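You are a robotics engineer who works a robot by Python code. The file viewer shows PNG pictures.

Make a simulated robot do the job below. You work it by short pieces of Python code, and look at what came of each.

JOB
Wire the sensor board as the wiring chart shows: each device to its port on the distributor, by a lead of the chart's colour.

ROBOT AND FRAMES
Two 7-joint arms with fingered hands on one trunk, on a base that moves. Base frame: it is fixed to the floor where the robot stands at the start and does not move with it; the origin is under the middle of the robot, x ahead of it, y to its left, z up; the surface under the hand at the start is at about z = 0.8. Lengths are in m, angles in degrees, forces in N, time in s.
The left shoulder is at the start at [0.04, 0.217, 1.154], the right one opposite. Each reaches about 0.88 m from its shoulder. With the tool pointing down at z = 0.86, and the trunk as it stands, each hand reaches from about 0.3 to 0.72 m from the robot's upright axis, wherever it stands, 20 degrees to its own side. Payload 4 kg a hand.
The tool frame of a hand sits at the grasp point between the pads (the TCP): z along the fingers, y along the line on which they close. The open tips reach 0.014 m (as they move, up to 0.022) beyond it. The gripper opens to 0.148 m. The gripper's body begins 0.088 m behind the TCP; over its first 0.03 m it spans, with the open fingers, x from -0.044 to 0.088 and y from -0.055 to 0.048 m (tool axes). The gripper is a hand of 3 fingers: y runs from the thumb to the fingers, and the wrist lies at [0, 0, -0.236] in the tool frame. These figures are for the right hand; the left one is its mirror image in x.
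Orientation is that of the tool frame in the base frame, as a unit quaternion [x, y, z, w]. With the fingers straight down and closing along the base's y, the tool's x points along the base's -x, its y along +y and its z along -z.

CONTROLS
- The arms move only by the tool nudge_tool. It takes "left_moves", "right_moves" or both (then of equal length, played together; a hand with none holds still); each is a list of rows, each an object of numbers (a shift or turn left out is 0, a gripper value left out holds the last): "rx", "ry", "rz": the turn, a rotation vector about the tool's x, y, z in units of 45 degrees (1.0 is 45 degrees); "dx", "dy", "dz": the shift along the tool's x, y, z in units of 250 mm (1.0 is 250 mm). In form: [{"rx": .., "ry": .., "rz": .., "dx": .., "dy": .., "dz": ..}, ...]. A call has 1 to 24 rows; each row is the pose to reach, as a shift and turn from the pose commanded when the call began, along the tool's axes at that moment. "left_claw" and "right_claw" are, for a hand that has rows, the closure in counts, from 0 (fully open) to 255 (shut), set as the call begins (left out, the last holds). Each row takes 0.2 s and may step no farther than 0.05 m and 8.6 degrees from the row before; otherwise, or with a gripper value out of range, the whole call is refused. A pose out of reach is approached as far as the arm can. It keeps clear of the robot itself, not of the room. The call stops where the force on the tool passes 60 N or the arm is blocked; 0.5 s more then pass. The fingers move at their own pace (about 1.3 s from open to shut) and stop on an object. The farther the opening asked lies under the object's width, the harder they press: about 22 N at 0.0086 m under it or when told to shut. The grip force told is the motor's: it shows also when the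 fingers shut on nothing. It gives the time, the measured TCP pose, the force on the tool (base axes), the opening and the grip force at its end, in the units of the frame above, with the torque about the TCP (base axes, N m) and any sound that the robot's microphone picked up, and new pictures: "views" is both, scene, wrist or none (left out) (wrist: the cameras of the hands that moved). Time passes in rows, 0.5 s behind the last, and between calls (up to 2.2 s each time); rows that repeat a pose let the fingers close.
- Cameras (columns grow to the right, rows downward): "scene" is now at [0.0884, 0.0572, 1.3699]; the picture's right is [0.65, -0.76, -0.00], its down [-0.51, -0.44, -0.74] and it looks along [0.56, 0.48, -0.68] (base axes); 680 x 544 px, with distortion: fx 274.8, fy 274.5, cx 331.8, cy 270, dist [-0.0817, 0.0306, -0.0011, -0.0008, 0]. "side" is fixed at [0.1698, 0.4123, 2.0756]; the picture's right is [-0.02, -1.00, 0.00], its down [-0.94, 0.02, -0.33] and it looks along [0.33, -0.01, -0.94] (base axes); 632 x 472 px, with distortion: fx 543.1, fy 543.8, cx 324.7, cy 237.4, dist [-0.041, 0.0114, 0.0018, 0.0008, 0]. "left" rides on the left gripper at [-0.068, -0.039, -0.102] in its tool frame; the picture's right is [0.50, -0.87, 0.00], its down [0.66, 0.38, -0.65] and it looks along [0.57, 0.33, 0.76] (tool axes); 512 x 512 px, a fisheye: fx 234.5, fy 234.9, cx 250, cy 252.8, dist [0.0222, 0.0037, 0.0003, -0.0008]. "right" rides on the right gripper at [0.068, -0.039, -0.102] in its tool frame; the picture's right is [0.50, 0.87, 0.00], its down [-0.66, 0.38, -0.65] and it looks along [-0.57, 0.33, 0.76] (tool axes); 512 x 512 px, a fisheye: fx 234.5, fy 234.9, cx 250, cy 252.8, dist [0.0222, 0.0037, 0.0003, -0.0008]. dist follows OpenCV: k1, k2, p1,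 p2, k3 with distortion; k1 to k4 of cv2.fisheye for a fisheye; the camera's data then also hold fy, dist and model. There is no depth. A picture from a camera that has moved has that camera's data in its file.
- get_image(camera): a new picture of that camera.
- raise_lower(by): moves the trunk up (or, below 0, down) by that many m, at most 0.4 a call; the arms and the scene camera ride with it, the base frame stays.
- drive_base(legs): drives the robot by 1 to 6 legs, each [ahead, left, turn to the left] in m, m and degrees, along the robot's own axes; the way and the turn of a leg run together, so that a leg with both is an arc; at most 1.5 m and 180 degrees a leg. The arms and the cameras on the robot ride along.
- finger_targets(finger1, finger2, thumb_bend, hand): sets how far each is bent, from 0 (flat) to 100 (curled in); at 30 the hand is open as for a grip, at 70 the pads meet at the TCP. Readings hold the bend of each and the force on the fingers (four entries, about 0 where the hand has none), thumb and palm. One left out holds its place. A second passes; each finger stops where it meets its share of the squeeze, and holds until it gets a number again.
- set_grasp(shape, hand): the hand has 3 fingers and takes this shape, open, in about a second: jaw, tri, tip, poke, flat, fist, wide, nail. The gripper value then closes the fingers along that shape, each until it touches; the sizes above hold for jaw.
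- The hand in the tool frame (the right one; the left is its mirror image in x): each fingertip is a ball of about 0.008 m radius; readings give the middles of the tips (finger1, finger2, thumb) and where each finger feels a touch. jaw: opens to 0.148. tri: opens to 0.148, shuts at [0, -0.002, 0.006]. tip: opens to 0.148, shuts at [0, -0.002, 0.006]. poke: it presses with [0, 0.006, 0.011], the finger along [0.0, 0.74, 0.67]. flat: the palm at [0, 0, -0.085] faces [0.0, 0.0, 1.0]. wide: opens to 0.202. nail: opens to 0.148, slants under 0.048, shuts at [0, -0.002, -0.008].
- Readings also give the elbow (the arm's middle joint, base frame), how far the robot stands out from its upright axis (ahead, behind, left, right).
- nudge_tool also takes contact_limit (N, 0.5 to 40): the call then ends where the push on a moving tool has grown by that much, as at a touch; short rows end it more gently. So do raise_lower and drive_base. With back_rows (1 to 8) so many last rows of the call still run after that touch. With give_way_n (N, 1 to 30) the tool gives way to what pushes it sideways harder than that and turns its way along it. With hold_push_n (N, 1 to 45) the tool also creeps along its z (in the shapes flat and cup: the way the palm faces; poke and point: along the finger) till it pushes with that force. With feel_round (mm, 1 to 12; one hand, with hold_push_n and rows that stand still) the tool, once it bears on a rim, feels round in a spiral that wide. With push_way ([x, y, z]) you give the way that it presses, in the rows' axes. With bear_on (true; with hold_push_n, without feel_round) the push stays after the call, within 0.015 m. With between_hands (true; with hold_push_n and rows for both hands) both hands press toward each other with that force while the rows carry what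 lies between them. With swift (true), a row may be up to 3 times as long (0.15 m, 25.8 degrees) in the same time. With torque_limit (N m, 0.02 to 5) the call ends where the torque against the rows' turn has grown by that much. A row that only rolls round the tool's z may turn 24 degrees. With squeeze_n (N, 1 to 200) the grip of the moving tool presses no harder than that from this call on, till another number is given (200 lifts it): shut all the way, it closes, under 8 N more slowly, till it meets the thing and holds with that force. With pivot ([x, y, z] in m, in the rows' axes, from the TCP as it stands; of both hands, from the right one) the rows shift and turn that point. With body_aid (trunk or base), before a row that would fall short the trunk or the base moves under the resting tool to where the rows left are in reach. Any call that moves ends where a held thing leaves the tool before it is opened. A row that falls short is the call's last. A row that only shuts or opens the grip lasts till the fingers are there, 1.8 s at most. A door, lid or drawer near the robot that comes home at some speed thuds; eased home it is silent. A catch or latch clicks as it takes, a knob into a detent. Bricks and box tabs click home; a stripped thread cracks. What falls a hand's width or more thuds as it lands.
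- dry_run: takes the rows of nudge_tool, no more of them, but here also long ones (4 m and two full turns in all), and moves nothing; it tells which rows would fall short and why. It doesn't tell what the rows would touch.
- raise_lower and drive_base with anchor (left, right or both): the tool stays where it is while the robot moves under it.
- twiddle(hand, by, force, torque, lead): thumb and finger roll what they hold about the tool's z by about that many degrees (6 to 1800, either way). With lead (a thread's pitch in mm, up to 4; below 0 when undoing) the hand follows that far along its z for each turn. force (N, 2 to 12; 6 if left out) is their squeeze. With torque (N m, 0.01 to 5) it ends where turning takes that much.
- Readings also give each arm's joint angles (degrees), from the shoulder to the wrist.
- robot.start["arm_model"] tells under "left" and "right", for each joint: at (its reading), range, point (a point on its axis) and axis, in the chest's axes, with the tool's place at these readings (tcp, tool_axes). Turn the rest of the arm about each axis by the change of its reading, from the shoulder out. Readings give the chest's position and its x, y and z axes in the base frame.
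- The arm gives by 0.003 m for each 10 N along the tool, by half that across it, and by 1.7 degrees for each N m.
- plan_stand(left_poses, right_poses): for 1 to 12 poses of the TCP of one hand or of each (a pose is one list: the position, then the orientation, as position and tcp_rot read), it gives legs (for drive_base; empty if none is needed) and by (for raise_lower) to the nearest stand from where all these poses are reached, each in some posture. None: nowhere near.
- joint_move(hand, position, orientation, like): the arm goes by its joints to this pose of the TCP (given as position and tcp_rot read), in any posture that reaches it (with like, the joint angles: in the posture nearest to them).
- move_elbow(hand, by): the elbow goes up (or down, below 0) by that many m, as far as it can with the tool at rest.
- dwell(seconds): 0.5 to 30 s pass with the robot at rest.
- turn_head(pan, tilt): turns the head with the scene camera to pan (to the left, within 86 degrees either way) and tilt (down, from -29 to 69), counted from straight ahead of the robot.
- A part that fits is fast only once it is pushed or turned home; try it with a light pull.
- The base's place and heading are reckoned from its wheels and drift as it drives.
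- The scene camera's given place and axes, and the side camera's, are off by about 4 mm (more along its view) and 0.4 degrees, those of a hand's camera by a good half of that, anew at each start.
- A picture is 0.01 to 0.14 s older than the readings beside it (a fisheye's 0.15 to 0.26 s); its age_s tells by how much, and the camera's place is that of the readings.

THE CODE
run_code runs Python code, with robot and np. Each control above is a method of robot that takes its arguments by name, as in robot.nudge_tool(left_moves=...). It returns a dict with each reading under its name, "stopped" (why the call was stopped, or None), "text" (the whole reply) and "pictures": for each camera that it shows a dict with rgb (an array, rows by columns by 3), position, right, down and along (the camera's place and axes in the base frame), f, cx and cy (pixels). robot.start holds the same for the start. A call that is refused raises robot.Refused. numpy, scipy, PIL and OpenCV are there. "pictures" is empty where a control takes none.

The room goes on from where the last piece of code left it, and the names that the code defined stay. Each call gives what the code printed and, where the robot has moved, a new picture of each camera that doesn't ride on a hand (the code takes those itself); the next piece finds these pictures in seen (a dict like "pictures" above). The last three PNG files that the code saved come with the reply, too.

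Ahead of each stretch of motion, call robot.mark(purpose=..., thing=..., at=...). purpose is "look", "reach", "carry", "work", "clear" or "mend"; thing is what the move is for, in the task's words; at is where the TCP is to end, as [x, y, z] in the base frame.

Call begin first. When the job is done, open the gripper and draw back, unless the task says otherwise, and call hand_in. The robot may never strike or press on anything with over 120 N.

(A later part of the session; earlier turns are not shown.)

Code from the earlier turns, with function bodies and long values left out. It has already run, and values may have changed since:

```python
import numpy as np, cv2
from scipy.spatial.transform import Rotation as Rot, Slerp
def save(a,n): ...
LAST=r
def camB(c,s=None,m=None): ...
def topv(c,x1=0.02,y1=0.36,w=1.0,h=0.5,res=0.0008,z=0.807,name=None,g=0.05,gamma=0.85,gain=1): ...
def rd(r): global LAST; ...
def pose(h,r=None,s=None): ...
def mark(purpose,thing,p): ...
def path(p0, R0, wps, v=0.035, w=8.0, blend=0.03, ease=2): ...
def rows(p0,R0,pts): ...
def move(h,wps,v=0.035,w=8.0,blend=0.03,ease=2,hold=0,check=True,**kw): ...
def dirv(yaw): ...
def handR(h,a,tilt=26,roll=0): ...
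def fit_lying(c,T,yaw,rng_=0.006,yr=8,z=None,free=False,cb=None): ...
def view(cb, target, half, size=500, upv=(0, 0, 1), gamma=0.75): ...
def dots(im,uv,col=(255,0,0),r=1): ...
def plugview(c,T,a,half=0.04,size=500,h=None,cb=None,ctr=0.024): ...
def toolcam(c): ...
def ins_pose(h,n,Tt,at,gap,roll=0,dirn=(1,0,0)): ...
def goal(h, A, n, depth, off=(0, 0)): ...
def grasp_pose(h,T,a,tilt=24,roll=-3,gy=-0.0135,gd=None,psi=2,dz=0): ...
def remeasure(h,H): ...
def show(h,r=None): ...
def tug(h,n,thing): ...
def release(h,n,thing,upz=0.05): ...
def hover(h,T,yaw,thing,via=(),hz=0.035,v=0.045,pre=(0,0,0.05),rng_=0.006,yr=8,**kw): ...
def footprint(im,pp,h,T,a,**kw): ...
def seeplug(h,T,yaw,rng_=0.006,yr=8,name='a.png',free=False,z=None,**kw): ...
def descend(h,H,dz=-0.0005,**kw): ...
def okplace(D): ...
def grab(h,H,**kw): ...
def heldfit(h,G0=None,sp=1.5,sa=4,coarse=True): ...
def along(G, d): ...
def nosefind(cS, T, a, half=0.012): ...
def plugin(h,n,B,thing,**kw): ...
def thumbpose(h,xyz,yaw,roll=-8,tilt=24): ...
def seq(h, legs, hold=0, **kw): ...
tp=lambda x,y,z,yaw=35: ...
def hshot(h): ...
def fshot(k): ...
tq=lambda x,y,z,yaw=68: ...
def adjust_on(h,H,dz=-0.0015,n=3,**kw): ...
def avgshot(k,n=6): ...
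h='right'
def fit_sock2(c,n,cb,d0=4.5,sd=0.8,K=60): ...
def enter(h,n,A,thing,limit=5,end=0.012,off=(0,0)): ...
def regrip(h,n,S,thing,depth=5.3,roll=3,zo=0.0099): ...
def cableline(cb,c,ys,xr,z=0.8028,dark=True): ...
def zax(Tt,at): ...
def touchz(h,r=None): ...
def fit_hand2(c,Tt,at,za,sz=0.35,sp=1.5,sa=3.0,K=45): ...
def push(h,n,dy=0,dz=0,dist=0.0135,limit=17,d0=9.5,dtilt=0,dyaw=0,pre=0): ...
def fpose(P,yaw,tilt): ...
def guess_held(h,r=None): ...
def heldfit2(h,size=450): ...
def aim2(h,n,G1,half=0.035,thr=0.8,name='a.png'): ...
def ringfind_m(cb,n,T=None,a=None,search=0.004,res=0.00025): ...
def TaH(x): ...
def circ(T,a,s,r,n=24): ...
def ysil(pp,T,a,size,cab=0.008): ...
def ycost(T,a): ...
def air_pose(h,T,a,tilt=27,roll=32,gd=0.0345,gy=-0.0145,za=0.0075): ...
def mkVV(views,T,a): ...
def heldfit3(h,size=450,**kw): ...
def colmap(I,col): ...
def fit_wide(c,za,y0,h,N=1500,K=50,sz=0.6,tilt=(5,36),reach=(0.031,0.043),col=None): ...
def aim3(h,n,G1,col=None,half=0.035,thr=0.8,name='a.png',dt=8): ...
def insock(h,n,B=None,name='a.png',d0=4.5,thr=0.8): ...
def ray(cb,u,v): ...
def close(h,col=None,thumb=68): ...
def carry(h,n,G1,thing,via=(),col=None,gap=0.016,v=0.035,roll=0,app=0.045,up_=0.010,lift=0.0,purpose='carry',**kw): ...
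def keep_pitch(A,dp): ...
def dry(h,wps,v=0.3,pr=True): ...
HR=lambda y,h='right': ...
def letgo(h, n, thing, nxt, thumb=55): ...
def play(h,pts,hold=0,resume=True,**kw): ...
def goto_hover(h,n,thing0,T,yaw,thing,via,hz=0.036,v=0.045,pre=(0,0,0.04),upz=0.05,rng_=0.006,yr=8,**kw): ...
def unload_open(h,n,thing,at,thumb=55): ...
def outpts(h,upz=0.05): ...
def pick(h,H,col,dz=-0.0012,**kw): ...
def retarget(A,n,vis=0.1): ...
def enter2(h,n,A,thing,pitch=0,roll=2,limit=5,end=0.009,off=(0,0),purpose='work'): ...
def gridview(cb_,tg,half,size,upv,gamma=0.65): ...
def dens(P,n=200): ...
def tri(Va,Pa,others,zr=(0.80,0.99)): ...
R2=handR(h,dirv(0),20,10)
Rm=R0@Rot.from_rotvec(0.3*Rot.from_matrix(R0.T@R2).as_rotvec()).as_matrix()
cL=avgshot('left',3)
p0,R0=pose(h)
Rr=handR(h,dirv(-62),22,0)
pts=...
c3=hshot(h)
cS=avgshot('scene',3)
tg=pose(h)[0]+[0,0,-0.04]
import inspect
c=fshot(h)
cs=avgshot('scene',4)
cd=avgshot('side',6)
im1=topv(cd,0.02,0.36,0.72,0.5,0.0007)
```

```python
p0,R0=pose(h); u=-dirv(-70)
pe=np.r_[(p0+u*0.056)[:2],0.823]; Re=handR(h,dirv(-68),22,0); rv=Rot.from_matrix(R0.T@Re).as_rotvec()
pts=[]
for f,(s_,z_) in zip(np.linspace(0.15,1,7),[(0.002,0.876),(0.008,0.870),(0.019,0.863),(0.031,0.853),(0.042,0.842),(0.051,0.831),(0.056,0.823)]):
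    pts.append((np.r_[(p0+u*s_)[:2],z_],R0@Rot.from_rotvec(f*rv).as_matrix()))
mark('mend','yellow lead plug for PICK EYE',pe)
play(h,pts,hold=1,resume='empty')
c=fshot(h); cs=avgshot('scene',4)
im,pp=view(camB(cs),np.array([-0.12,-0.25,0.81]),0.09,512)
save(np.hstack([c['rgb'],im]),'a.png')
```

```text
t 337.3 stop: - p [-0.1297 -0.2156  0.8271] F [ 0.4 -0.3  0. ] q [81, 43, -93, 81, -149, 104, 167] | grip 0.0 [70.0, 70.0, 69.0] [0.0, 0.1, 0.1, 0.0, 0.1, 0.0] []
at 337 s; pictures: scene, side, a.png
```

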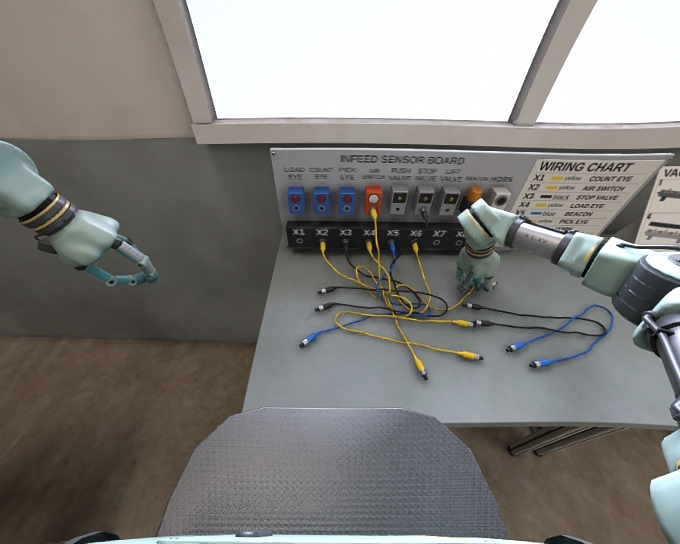

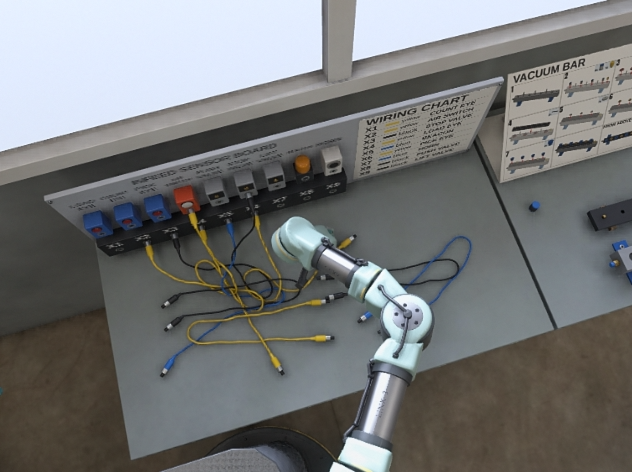

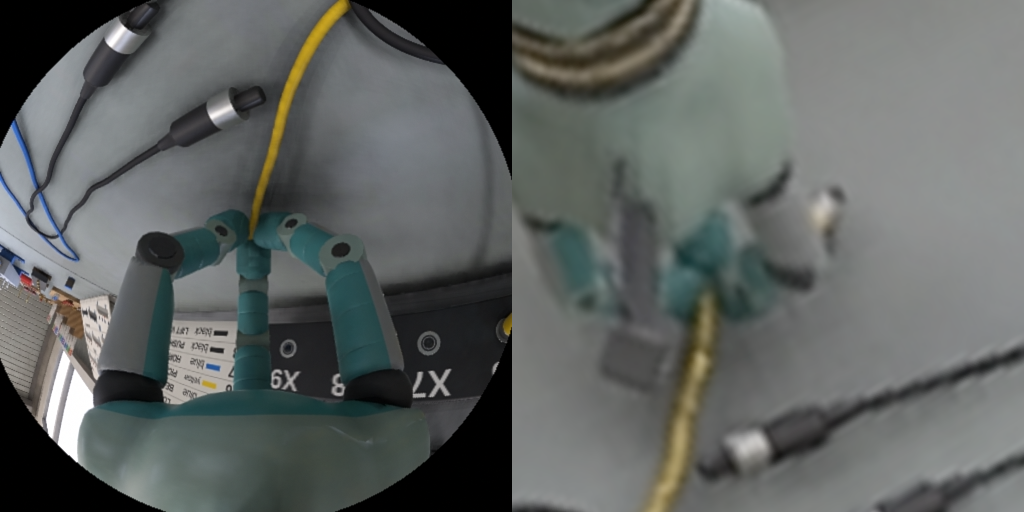

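```python
cd=avgshot('side',6)
im1=topv(cd,0.0,-0.10,0.28,0.26,0.0004,g=0.02)
save(im1,'a.png'); print(pose(h), LAST[h+'_fingertips'])
```

```text
(array([-0.1297, -0.2156,  0.8271]), array([[-0.3452,  0.9283,  0.1379],
       [ 0.8626,  0.3717, -0.3432],
       [-0.3698,  0.0004, -0.9291]])) [[0.0074, 0.0069, 0.0043], [-0.0071, 0.0059, 0.0061], [-0.0004, -0.0097, 0.0063]]
at 337 s; pictures: a.png
```

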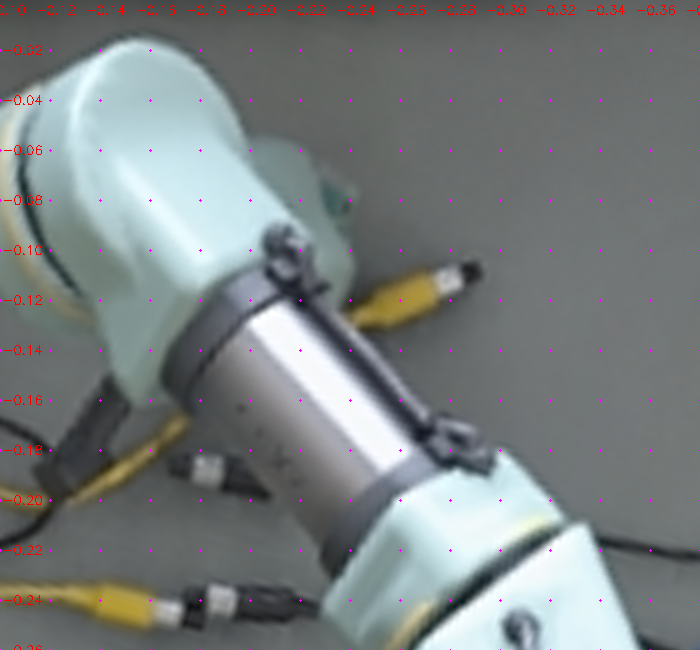

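```python
mark('mend','yellow lead plug for PICK EYE',pose(h)[0])
rd(robot.finger_targets(finger1=70,finger2=70,thumb_bend=55,hand=h)); show(h)
T=np.array([-0.107,-0.292,0.807]); yaw=-66
pg,R=grasp_pose(h,T,dirv(yaw),psi=-2,gd=0.0345,gy=-0.0145); ph=pg+[0,0,0.036]; p0,R0=pose(h)
mark('reach','yellow lead plug for PICK EYE',pg)
pts=path(p0,R0,[(p0+[0,0,0.022],R0),(ph,R)],v=0.025,blend=0.015,ease=2)
play(h,pts,hold=1,resume='empty')
H=seeplug(h,T,yaw,0.008,10,psi=-2,gd=0.0345,gy=-0.0145)
```

```text
t 338.5 stop: - p [-0.1296 -0.2154  0.8273] F [-0.2 -0.  -0. ] q [81, 43, -93, 81, -149, 104, 167] | grip 0.0 [70.0, 70.0, 56.0] [0.0, 0.0, 0.0, 0.1, 0.1, 0.0] []
t 339.9 stop: - p [-0.1083 -0.2528  0.8537] F [-0.3  0.1  0.9] q [84, 45, -93, 76, -148, 102, 158] | grip 0.0 [70.0, 70.0, 55.0] [0.0, 0.0, 0.1, 0.0, 0.0, 0.0] []
plug [-0.1021 -0.2777  0.8069] yaw -52.6 pitch 0.0 s 1.49 ['X7', 'X9']
at 340 s; pictures: scene, side, a.png
```

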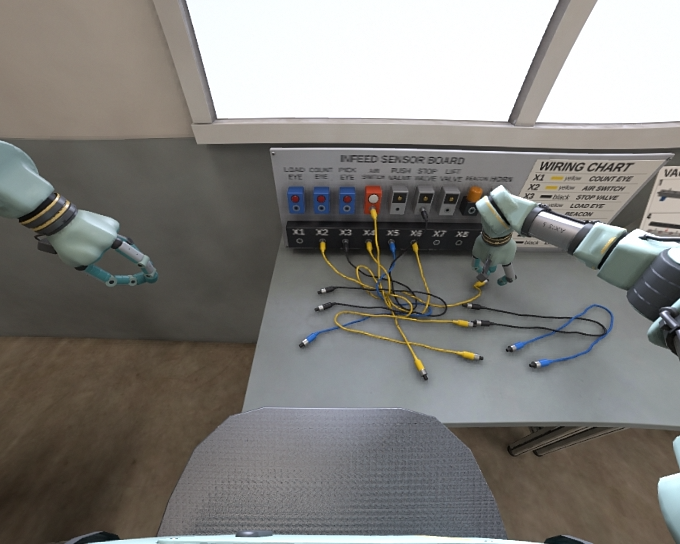

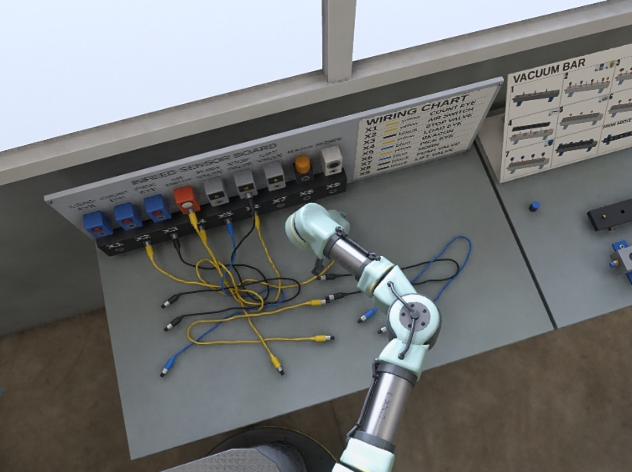

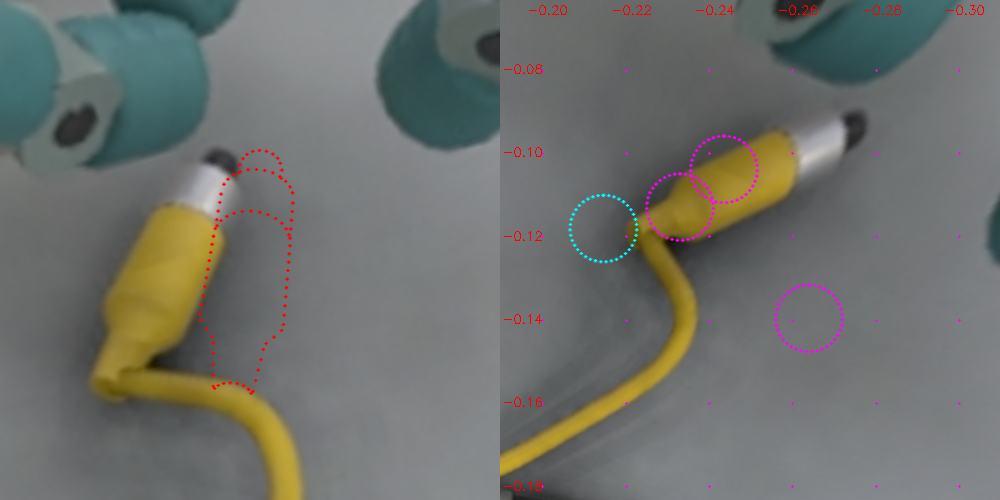

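```python
H=seeplug(h,np.array([-0.094,-0.278,0.807]),-66,0.006,8,psi=-2,gd=0.0345,gy=-0.0145)
```

```text
plug [-0.0962 -0.2726  0.8069] yaw -64.4 pitch 0.0 s 2.87 ['X7', 'X9']
at 340 s; pictures: a.png
```

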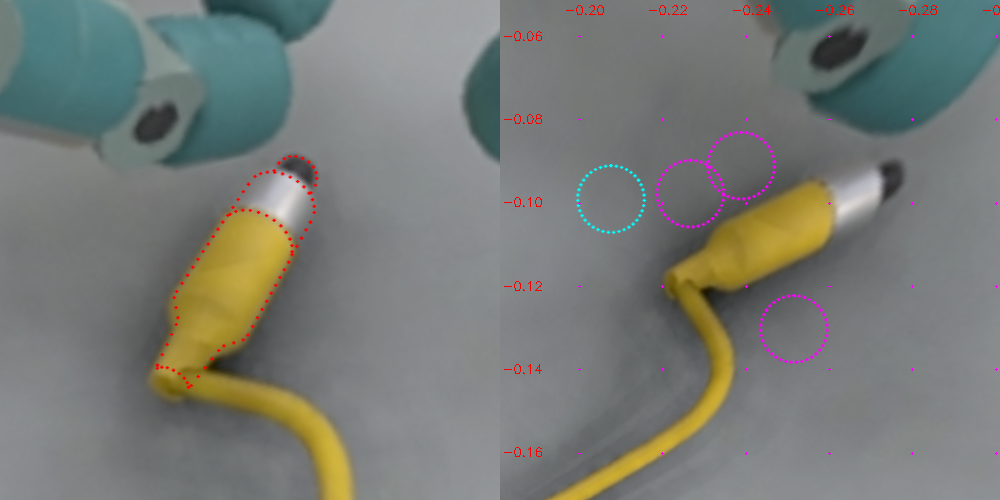

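```python
D,G1=pick(h,H,'yellow',psi=-2,gy=-0.0145,gd=0.0345)
```

```text
t 341.7 stop: - p [-0.0997 -0.2322  0.8159] F [ 0.1 -0.3  3. ] q [80, 41, -95, 73, -148, 97, 161] | grip 1.5 [71.0, 70.0, 55.0] [2.9, 0.0, 0.0, 0.0, 0.4, 0.0] []
plug [-0.0977 -0.2719  0.8068] yaw -64.9 s 2.40, axial vs hover -1.3 tips s,l,u [[42.3, 17.8, 0.1], [28.5, 18.8, 6.3], [33.6, -22.1, 3.4]]
t 343.7 stop: - p [-0.0981 -0.229   0.8187] F [0.9 1.7 6.4] q [81, 41, -95, 73, -148, 97, 161] | grip 21.2 [69.0, 69.0, 66.0] [14.2, 10.8, 0.0, 0.0, 18.0, 0.0] []
[[0.0045, 0.008, 0.0072], [-0.0084, 0.0038, 0.0073], [0.0003, -0.018, 0.007]] [[0.0062, 0.0024, 0.0106], [-0.0077, 0.0, 0.0127], [0.0002, -0.013, 0.0088]]
s0,y,za,tilt,yaw [([26.6, -5.0, 12.5, 29.2, -4.6], -46.0), ([27.2, -4.9, 12.9, 29.1, -4.4], -45.6), ([30.4, -5.1, 12.2, 27.8, -4.6], -42.3)]
held [-23.2  -7.2  25.5] [-0.87  -0.081  0.486] za 12.5 s 2.07 nose [-0.0899 -0.2617  0.8043] yaw -66.7 pitch -4.8 tips [[34.2, 12.5, 2.4], [22.6, 9.3, 8.6], [28.5, -13.1, 4.8]] tz 0.0107 tilt 29.1 reach 33.1
at 344 s; pictures: scene, side, a.png
```

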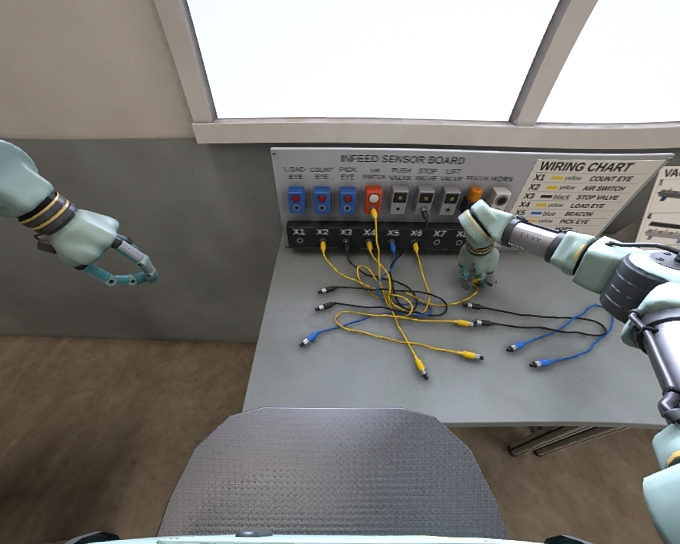

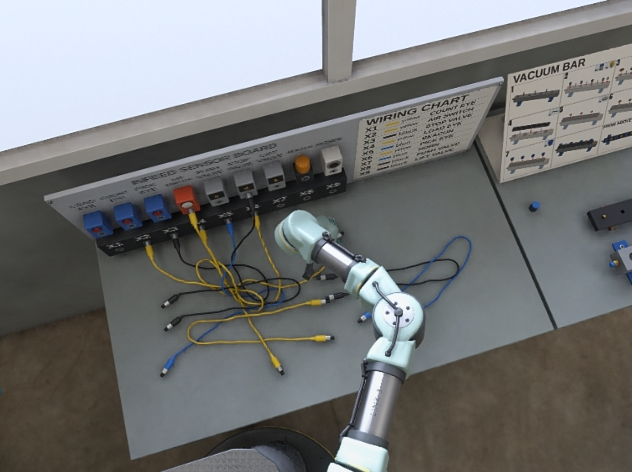

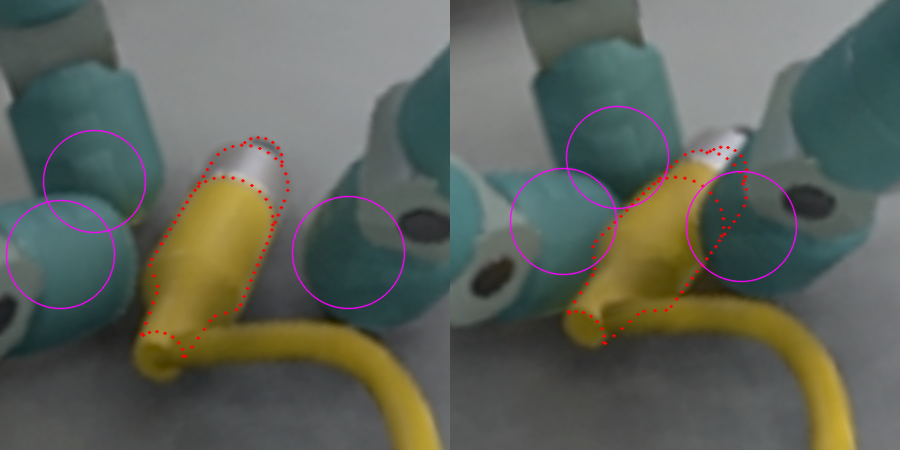

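```python
c=G1['c']; p,R=toolcam(c)
ims=[]
for Tt,at in [((-0.030,-0.0045,0.0247),(-0.92,-0.01,0.392)),((-0.029,-0.007,0.0235),(-0.925,-0.07,0.37))]:
    at=np.array(at)/np.linalg.norm(at); ims.append(plugview(c,p+R@np.array(Tt),R@at,0.035,500))
save(np.hstack(ims),'a.png')
```

```text
at 344 s; pictures: a.png
```

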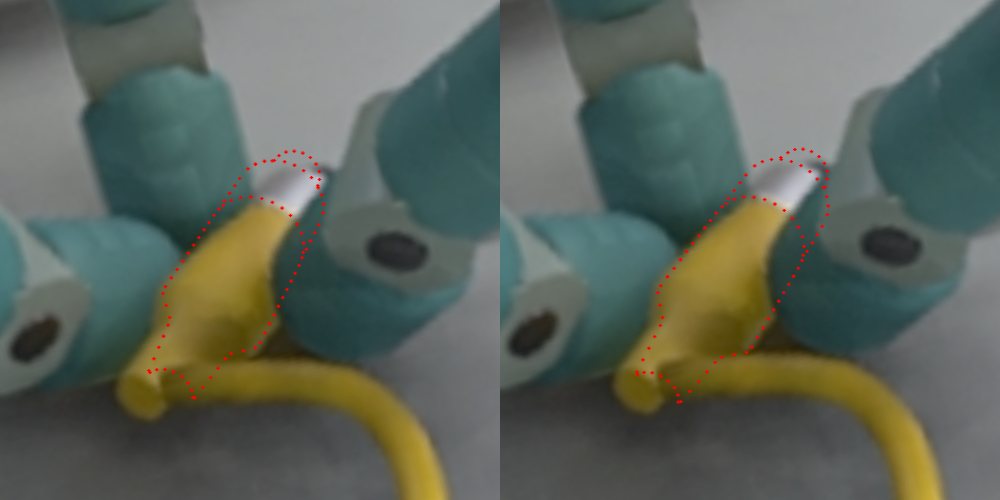

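```python
ims=[]
for Tt,at in [((-0.029,-0.009,0.0245),(-0.91,-0.14,0.39)),((-0.027,-0.0085,0.0235),(-0.91,-0.14,0.39))]:
    at=np.array(at)/np.linalg.norm(at); ims.append(plugview(c,p+R@np.array(Tt),R@at,0.035,500))
save(np.hstack(ims),'a.png')
print(fit_wide(c,0.0122,-0.0048,h,N=1200,tilt=(20,27),reach=(0.035,0.041)))
```

```text
s0,y,za,tilt,yaw [([30.7, -5.2, 12.1, 23.2, -8.5], -103.1), ([29.3, -5.0, 12.2, 26.2, -5.8], -102.6), ([30.5, -5.1, 12.1, 27.9, -4.3], -102.0)]
(array([-0.0279, -0.0098,  0.0241]), array([-0.9087, -0.1485,  0.3902]), 2.092627972207816)
at 344 s; pictures: a.png
```

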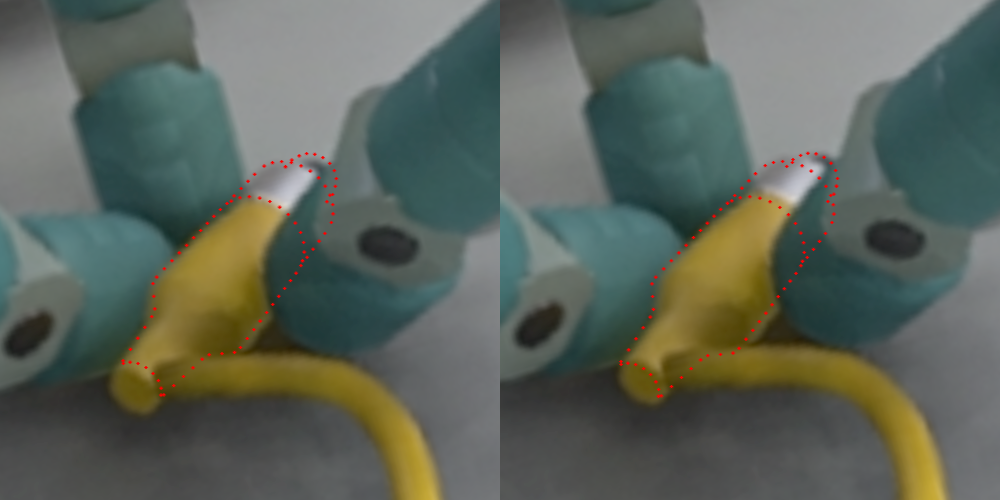

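```python
G1['Tt']=np.array([-0.0279,-0.0095,0.0241]); G1['at']=np.array([-0.9087,-0.14,0.3902]); G1['at']/=np.linalg.norm(G1['at'])
thing='yellow lead plug for PICK EYE'
A=carry(h,'D3',G1,thing,via=[((-0.115,-0.20,0.875),-55),((-0.135,-0.04,0.975),-15)],col='yellow',roll=2,app=0.04,up_=0,v=0.04,blend=0.025)
```

```text
t 346.1 stop: stopped in row 11 (right hand): the held thing left the tool; the commanded p [-0.1288 -0.0179  0.9698] F [ 0.  -0.3 -0.7] q [98, 35, -94, 100, -139, 102, 138] | grip 0.1 [73.0, 70.0, 68.0] [0.0, 0.0, 0.0, 0.0, 0.0, 0.1] []
at 346 s; pictures: scene, side
```

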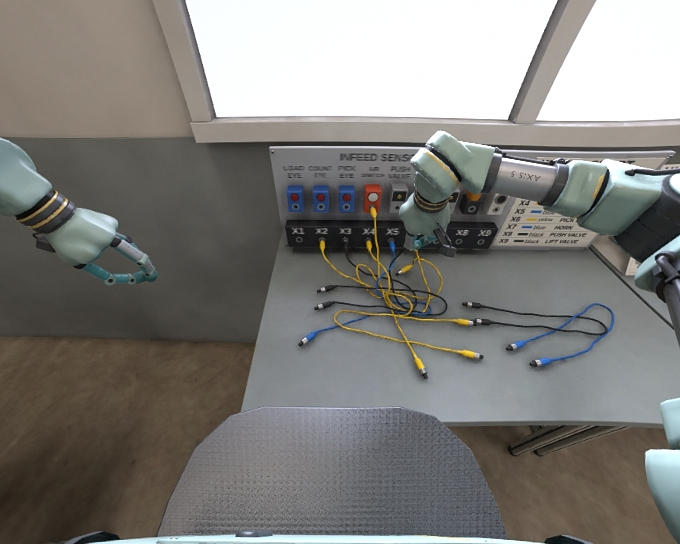

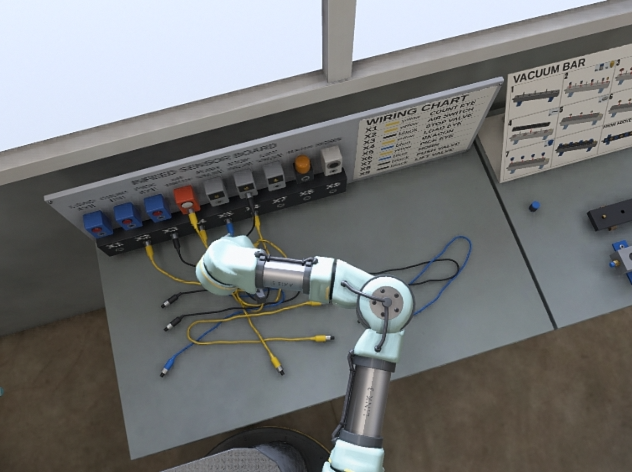

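```python
print(LAST['text'][:1500])
c=fshot(h); cs=avgshot('scene',6)
im=topv(c,0.0,0.16,0.36,0.28,0.0004,g=0.02); save(im,'a.png')
im2,pp=view(camB(cs),np.array([-0.12,-0.02,0.81]),0.13,700)
save(np.hstack([cv2.resize(c['rgb'],(700,700)),im2]),'b.png')
```

```text
clock: 346.1
left_position: [0.2432, 1.0695, 1.0003]
left_tcp_rot: [0.898, -0.405, 0.159, 0.073]
left_force: [0.6, 0.1, 0.3]
left_torque: [0.0, 0.01, 0.03]
left_width: 0.0164
left_grasp_force: 0.0
left_shape: fingers
left_bend: [74.0, 69.0, 55.0]
left_finger forces: [0.0, 0.0, 0.1, 0.1, 0.0, 0.0]
left_fingertips: [[-0.0036, -0.0055, 0.0023], [0.0069, 0.0047, 0.0066], [0.0001, -0.0362, 0.0059]]
left_joint angles: [93.1, 73.1, -78.7, 107.6, -107.2, 103.2, 29.0]
left_elbow: [-0.0795, 1.1907, 1.1569]
right_position: [0.5306, 0.5947, 0.9698]
right_tcp_rot: [-0.029, 0.978, 0.002, 0.207]
right_force: [0.1, -0.3, -0.7]
right_torque: [0.01, -0.05, 0.02]
right_width: 0.0
right_grasp_force: 0.1
right_shape: fingers
right_bend: [73.0, 70.0, 68.0]
right_finger forces: [0.0, 0.0, 0.0, 0.0, 0.0, 0.1]
right_fingertips: [[0.0084, -0.0068, 0.0024], [-0.0072, 0.0036, 0.0065], [0.0, -0.0152, 0.007]]
right_joint angles: [98.4, 35.0, -94.5, 100.5, -138.7, 102.0, 137.5]
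right_elbow: [0.3575, 0.3174, 1.1884]
right joints allow a turn about the tool's z of: [50.0, -330.0]
trunk travel left (down, up): [-0.316, 0.19]
robot x, y, heading: [-0.0938, 0.606, 16.2]
stands out: [0.63, 0.276, 0.627, 0.468]
chest position: [-0.0877, 0.6071, 1.1424]
chest axes: [[0.9605, 0.2782, -0.004], [-0.2782, 0.9605, -0.0002], [0.0038, 0.0013, 1.0]]
head pan, tilt: [0.1, 45.0]
stopped in row 11 (right hand): the held thing left the tool; the commanded pose is now the measured one
at 346 s; pictures: a.png, b.png
```

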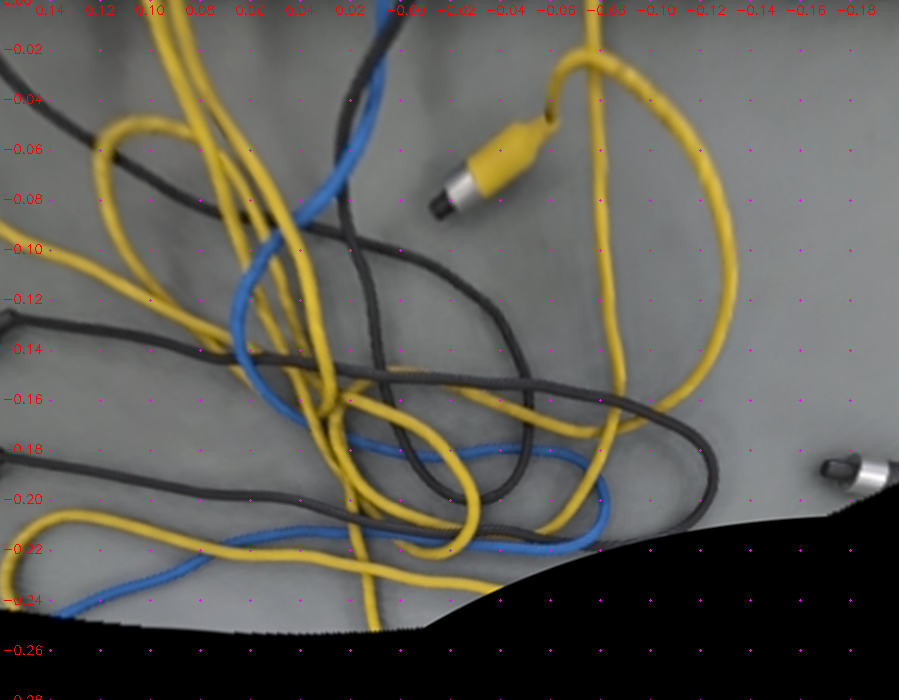

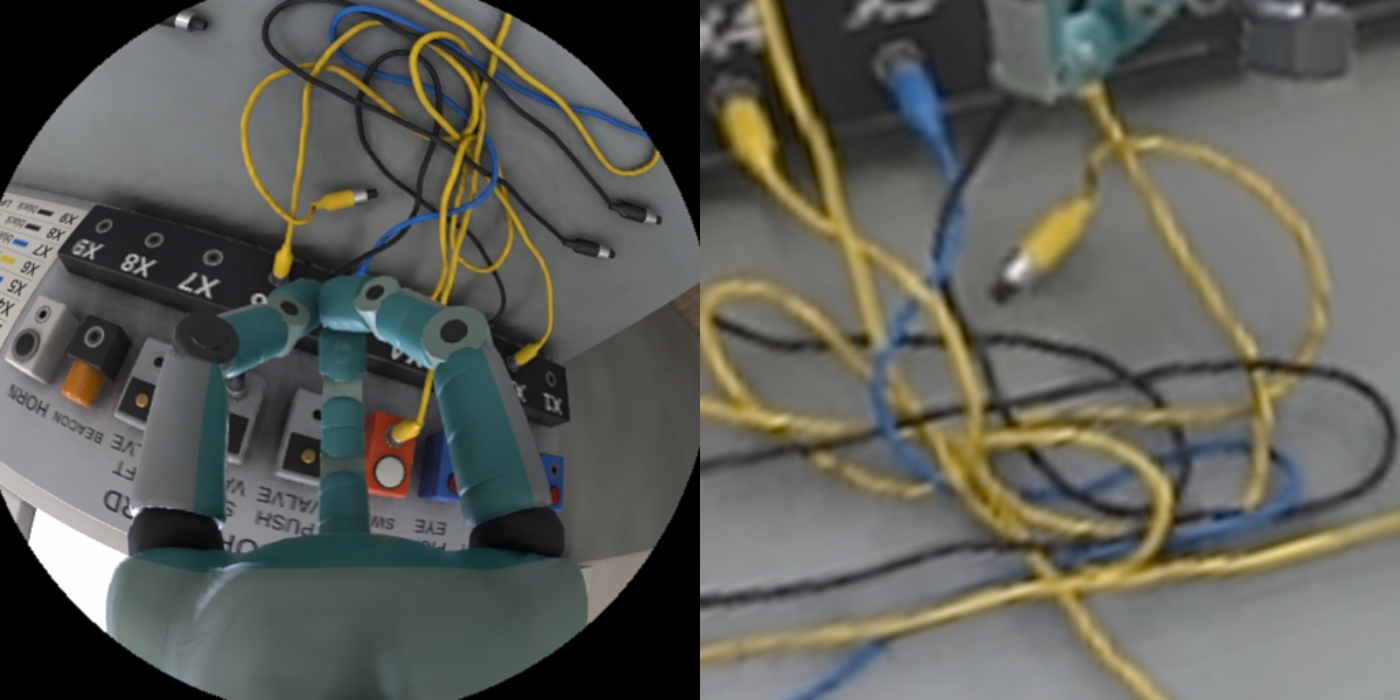

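```python
tg=np.array([-0.09,-0.07,0.825])
Va=gridview(camB(c),tg,0.085,700,(1,0,0)); Vb=gridview(camB(cs),tg,0.085,700,(0,0,1))
save(np.hstack([Va[0],Vb[0]]),'a.png')
cd=avgshot('side',6); Vc=gridview(camB(cd),tg,0.085,700,(1,0,0)); save(Vc[0],'b.png')
print(camB(c)['position'],camB(cs)['position'])
```

```text
[-0.2386 -0.0365  1.0352] [-0.6141  0.1584  1.3596]
at 346 s; pictures: a.png, b.png
```

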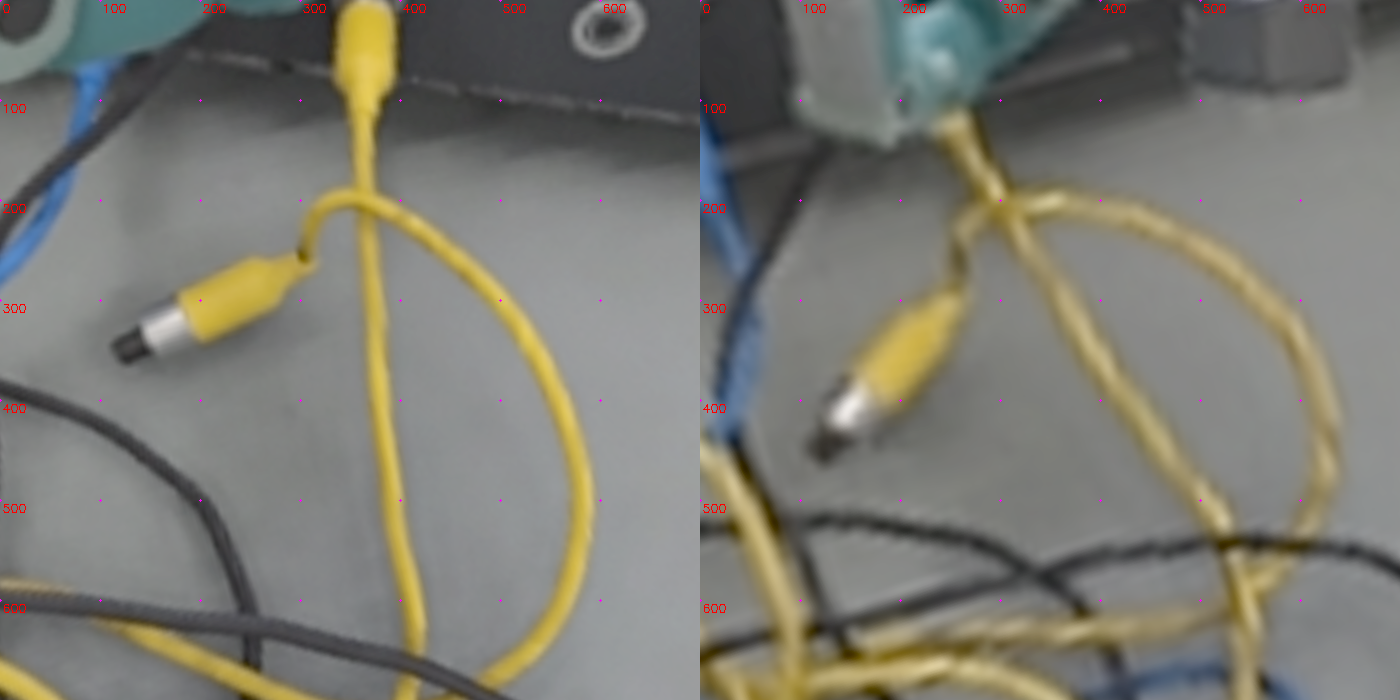

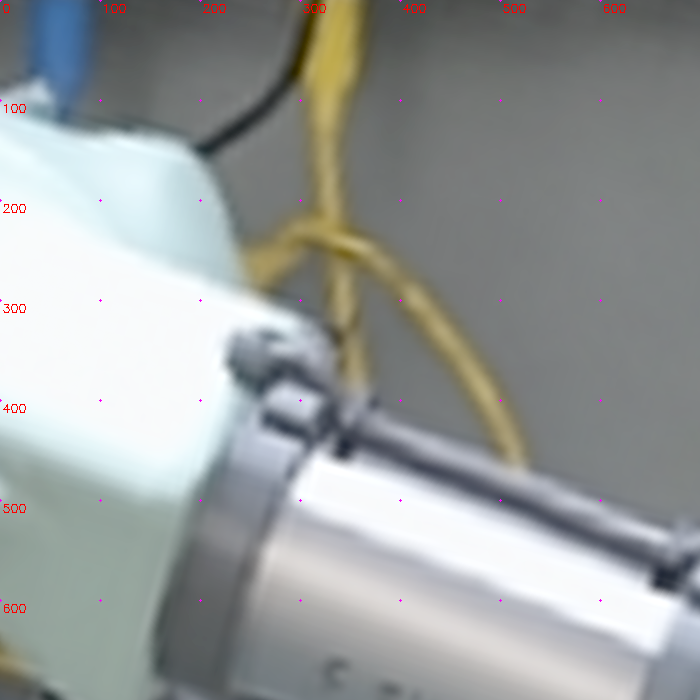

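```python
Pa=[(305,258),(312,215),(340,197),(366,201),(410,222),(460,262),(505,312),(545,375),(575,450),(583,520),(565,600),(530,655),(480,688)]
Pb=[(255,295),(262,235),(295,208),(350,200),(420,210),(490,238),(550,280),(600,335),(622,410),(620,480),(598,540),(560,580),(520,605)]
Pc=[(250,280),(275,245),(310,232),(350,243),(400,280),(450,340),(495,405),(520,460),(535,520),(530,580)]
Xc=tri(Va,Pa,[(Vb,Pb),(Vc,Pc)]);print()
Xs=tri(Va,[(365,110),(366,190),(374,280),(378,380),(392,480),(412,580),(416,650)],[(Vb,[(245,120),(300,200),(360,300),(430,400),(500,495),(535,560),(545,640)]),(Vc,[(325,100),(333,200),(342,300),(357,400),(370,500),(385,600)])]);print()
Xp=tri(Va,[(118,352),(185,318),(305,262)],[(Vb,[(110,465),(118,452),(170,385),(255,295),(265,280)])])
```

```text
[-0.0576 -0.0589  0.8191] [4.1, 0.8]
[-0.0689 -0.0572  0.8484] [4.9, 2.1]
[-0.0725 -0.0622  0.8594] [2.8, 1.2]
[-0.0743 -0.0679  0.8609] [4.0, 1.8]
[-0.0817 -0.0771  0.8637] [1.6, 0.8]
[-0.0932 -0.0872  0.8654] [2.4, 1.6]
[-0.1048 -0.0963  0.8647] [1.4, 0.3]
[-0.1171 -0.1048  0.8608] [1.0, 0.7]
[-0.1314 -0.1112  0.8557] [1.3, 1.1]
[-0.1432 -0.1139  0.8484] [6.4, 0.8]
[-0.1551 -0.113   0.8355] [12.2, 14.1]
[-0.1589 -0.1121  0.8128] [25.4, 56.3]
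[-0.1627 -0.1038  0.8001] [32.5, 94.1]

[-0.0443 -0.068   0.8604] [13.5, 12.5]
[-0.067  -0.0687  0.8568] [8.4, 7.9]
[-0.0882 -0.0714  0.8504] [11.2, 10.9]
[-0.1097 -0.0734  0.8424] [4.9, 5.7]
[-0.1321 -0.0768  0.8386] [8.0, 7.9]
[-0.1528 -0.0811  0.8353] [14.8, 13.0]
[-0.1637 -0.0836  0.8255] [10.8, 46.9]

[-0.0797 -0.0128  0.8   ] [6.2]
[-0.0669 -0.029   0.8002] [8.8]
[-0.0431 -0.061   0.8   ] [7.3]
at 346 s; pictures: none, as the robot has not moved
```

```python
thing='yellow lead plug for PICK EYE'
P=np.array([-0.098,-0.091,0.865]); Rp=handR(h,dirv(39),20,0); pp_=P-Rp@np.array([0,-0.014,0.000])
mark('mend',thing,pp_)
rd(robot.finger_targets(finger1=70,finger2=70,thumb_bend=55,hand=h)); show(h); print(LAST[h+'_fingertips'])
print(pp_); dry(h,[(pp_+[-0.01,-0.005,0.04],Rp),(pp_,Rp)]);
```

```text
t 347.9 stop: - p [-0.1285 -0.0181  0.97  ] F [ 0.1  0.  -0.1] q [98, 35, -94, 100, -139, 102, 138] | grip 0.1 [70.0, 70.0, 55.0] [0.0, 0.1, 0.0, 0.0, 0.0, 0.1] []
[[0.007, 0.0033, 0.0059], [-0.0072, 0.0036, 0.0065], [0.0004, -0.0359, 0.0056]]
[-0.1068 -0.0801  0.865 ]
3 every row is in reach
at 348 s; pictures: scene, side
```

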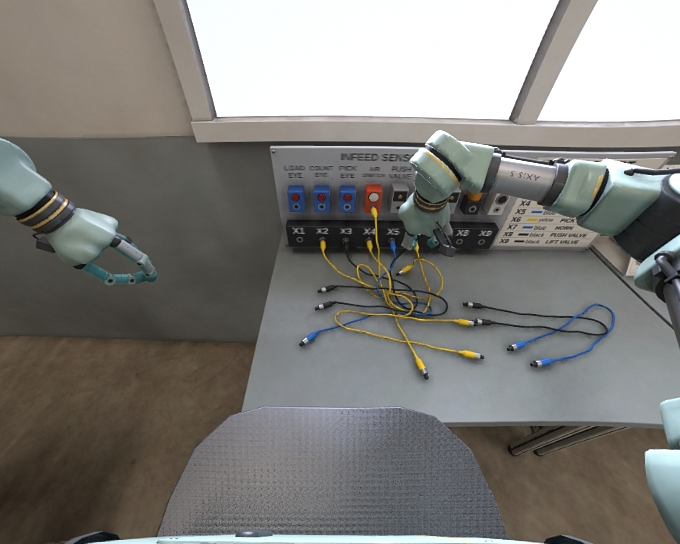

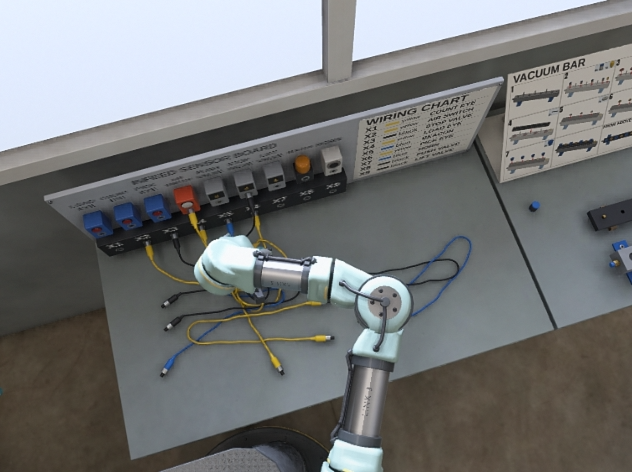

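```python
p0,R0=pose(h)
pts=path(p0,R0,[(pp_+[-0.006,-0.003,0.04],Rp),(pp_,Rp)],v=0.03,blend=0.02,ease=3)
play(h,pts,hold=1,resume='empty')
c=hshot(h); cs=avgshot('scene',4)
im,pp=view(camB(c),P,0.05,600,upv=Rp[:,1]); dots(im,pp(Xc[:10]),(255,0,0),2)
im2,pp=view(camB(cs),P,0.07,600)
save(np.hstack([im,im2]),'a.png')
```

```text
t 350.5 stop: - p [-0.1056 -0.0808  0.8683] F [0.4 0.3 0.1] q [85, 45, -92, 85, -115, 75, 71] | grip 0.0 [70.0, 70.0, 55.0] [0.1, 0.0, 0.1, 0.0, 0.1, 0.0] []
at 351 s; pictures: scene, side, a.png
```

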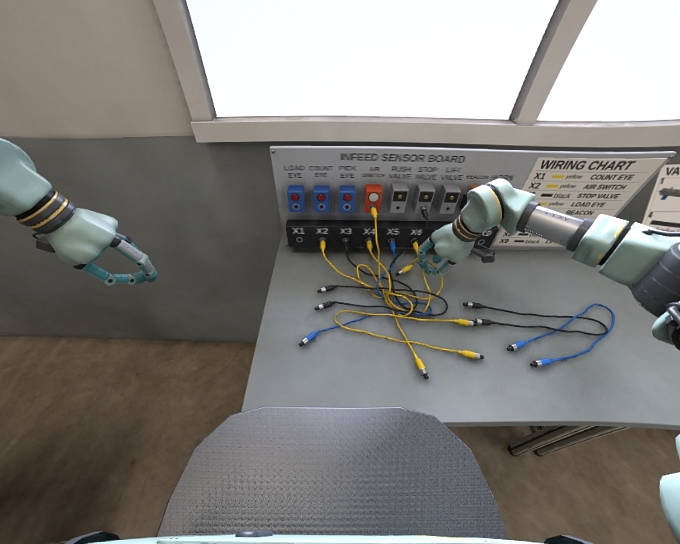

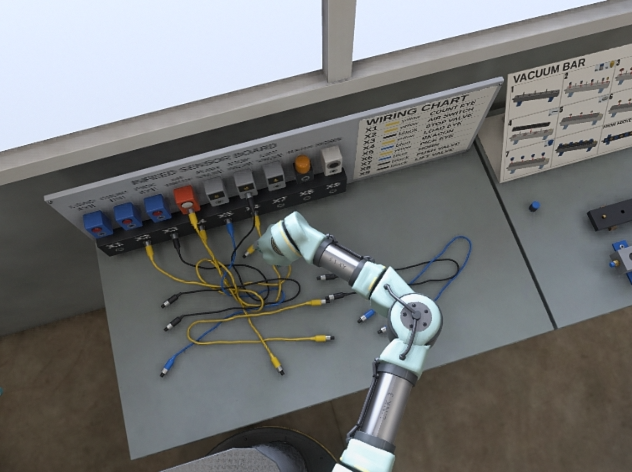

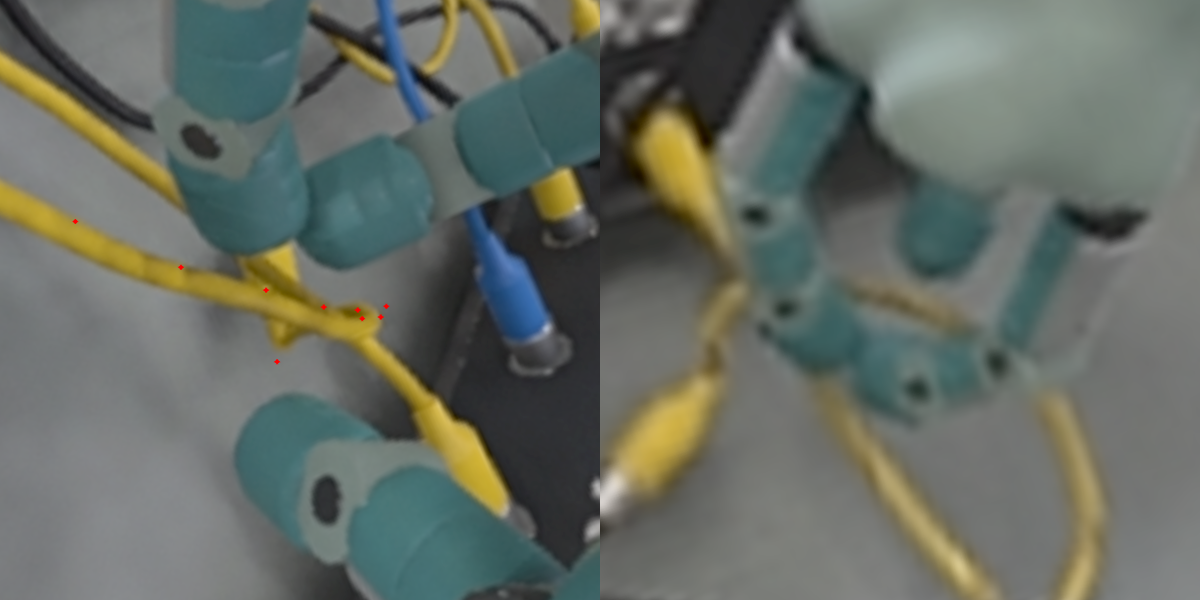

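```python
p0,R0=pose(h)
rd(robot.nudge_tool(right_moves=rows(p0,R0,[(p0+[0,0,-0.0045],R0)]))); show(h)
rd(robot.finger_targets(finger1=72,finger2=72,thumb_bend=73,hand=h)); show(h); print(LAST[h+'_fingertips'],LAST.get(h+'_touch'))
c=hshot(h); cs=avgshot('scene',4)
im,pp=view(camB(c),P,0.05,600,upv=Rp[:,1])
im2,pp=view(camB(cs),P,0.07,600)
save(np.hstack([im,im2]),'a.png')
```

```text
t 351.1 stop: - p [-0.1066 -0.0803  0.8619] F [1.  0.1 0.5] q [84, 45, -92, 85, -115, 75, 71] | grip 0.0 [70.0, 70.0, 55.0] [0.1, 0.1, 0.0, 0.0, 0.1, 0.1] []
t 352.3 stop: - p [-0.1064 -0.0804  0.8621] F [ 0.1  0.1 -0.1] q [84, 45, -92, 85, -115, 75, 71] | grip 0.1 [70.0, 70.0, 71.0] [0.0, 0.0, 0.0, 0.1, 0.0, 0.0] []
[[0.0064, 0.0046, 0.0053], [-0.0056, 0.0036, 0.0057], [-0.0002, -0.0068, 0.005]] None
at 352 s; pictures: scene, side, a.png
```

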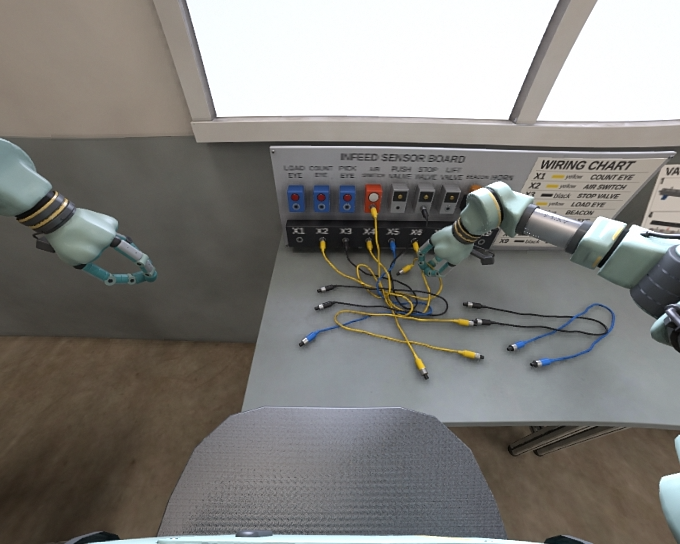

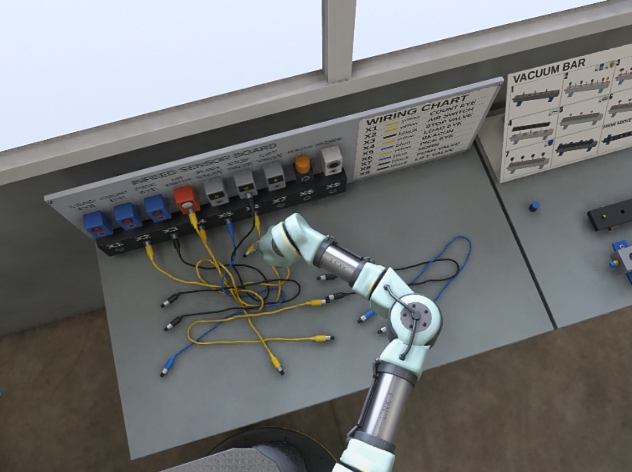

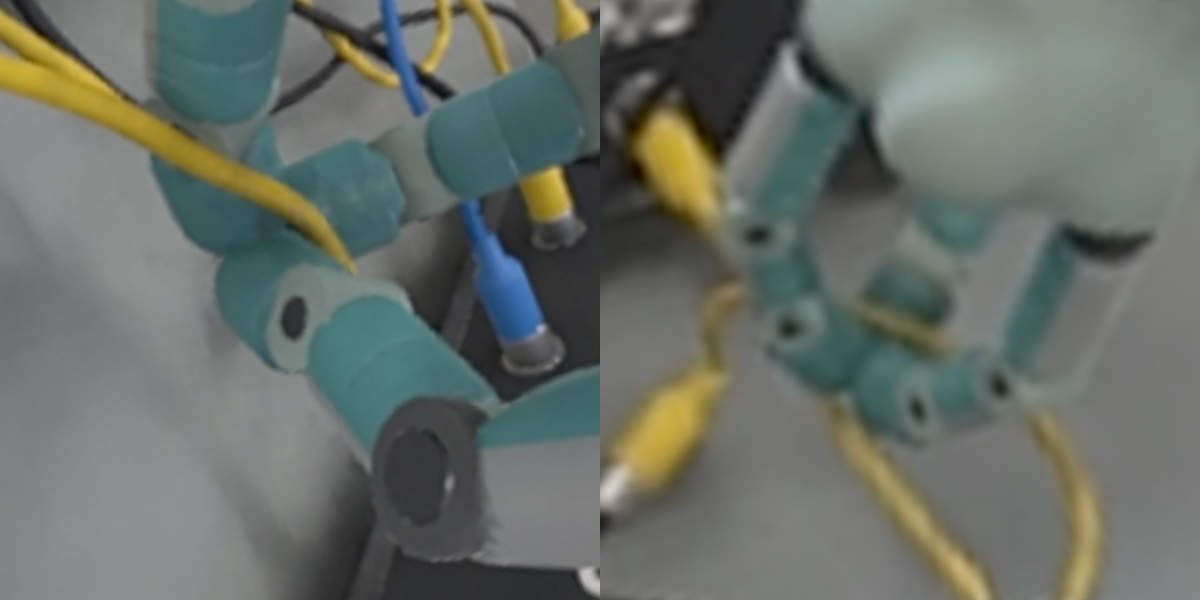

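```python
p0,R0=pose(h); Hr=lambda y,t=22:handR(h,dirv(y),t,0)
pe=np.array([-0.110,-0.262,0.884])
mark('mend',thing,pe)
pts=path(p0,R0,[(np.array([-0.108,-0.095,0.940]),Hr(20)),(np.array([-0.115,-0.16,0.938]),Hr(-20)),(np.array([-0.115,-0.22,0.91]),Hr(-50)),(pe,Hr(-62))],v=0.022,blend=0.03,ease=3)
play(h,pts,hold=1,resume='empty')
c=hshot(h); cs=avgshot('scene',4); cd=avgshot('side',4)
im2,pp=view(camB(cs),np.array([-0.12,-0.18,0.83]),0.14,700)
save(np.hstack([cv2.resize(c['rgb'],(700,700)),im2]),'a.png')
```

```text
t 356.5 stop: - p [-0.1104 -0.2636  0.882 ] F [-0.9  0.8  0. ] q [88, 47, -95, 77, -144, 102, 153] | grip 0.1 [70.0, 70.0, 71.0] [0.0, 0.1, 0.0, 0.1, 0.0, 0.0] []
at 357 s; pictures: scene, side, a.png
```

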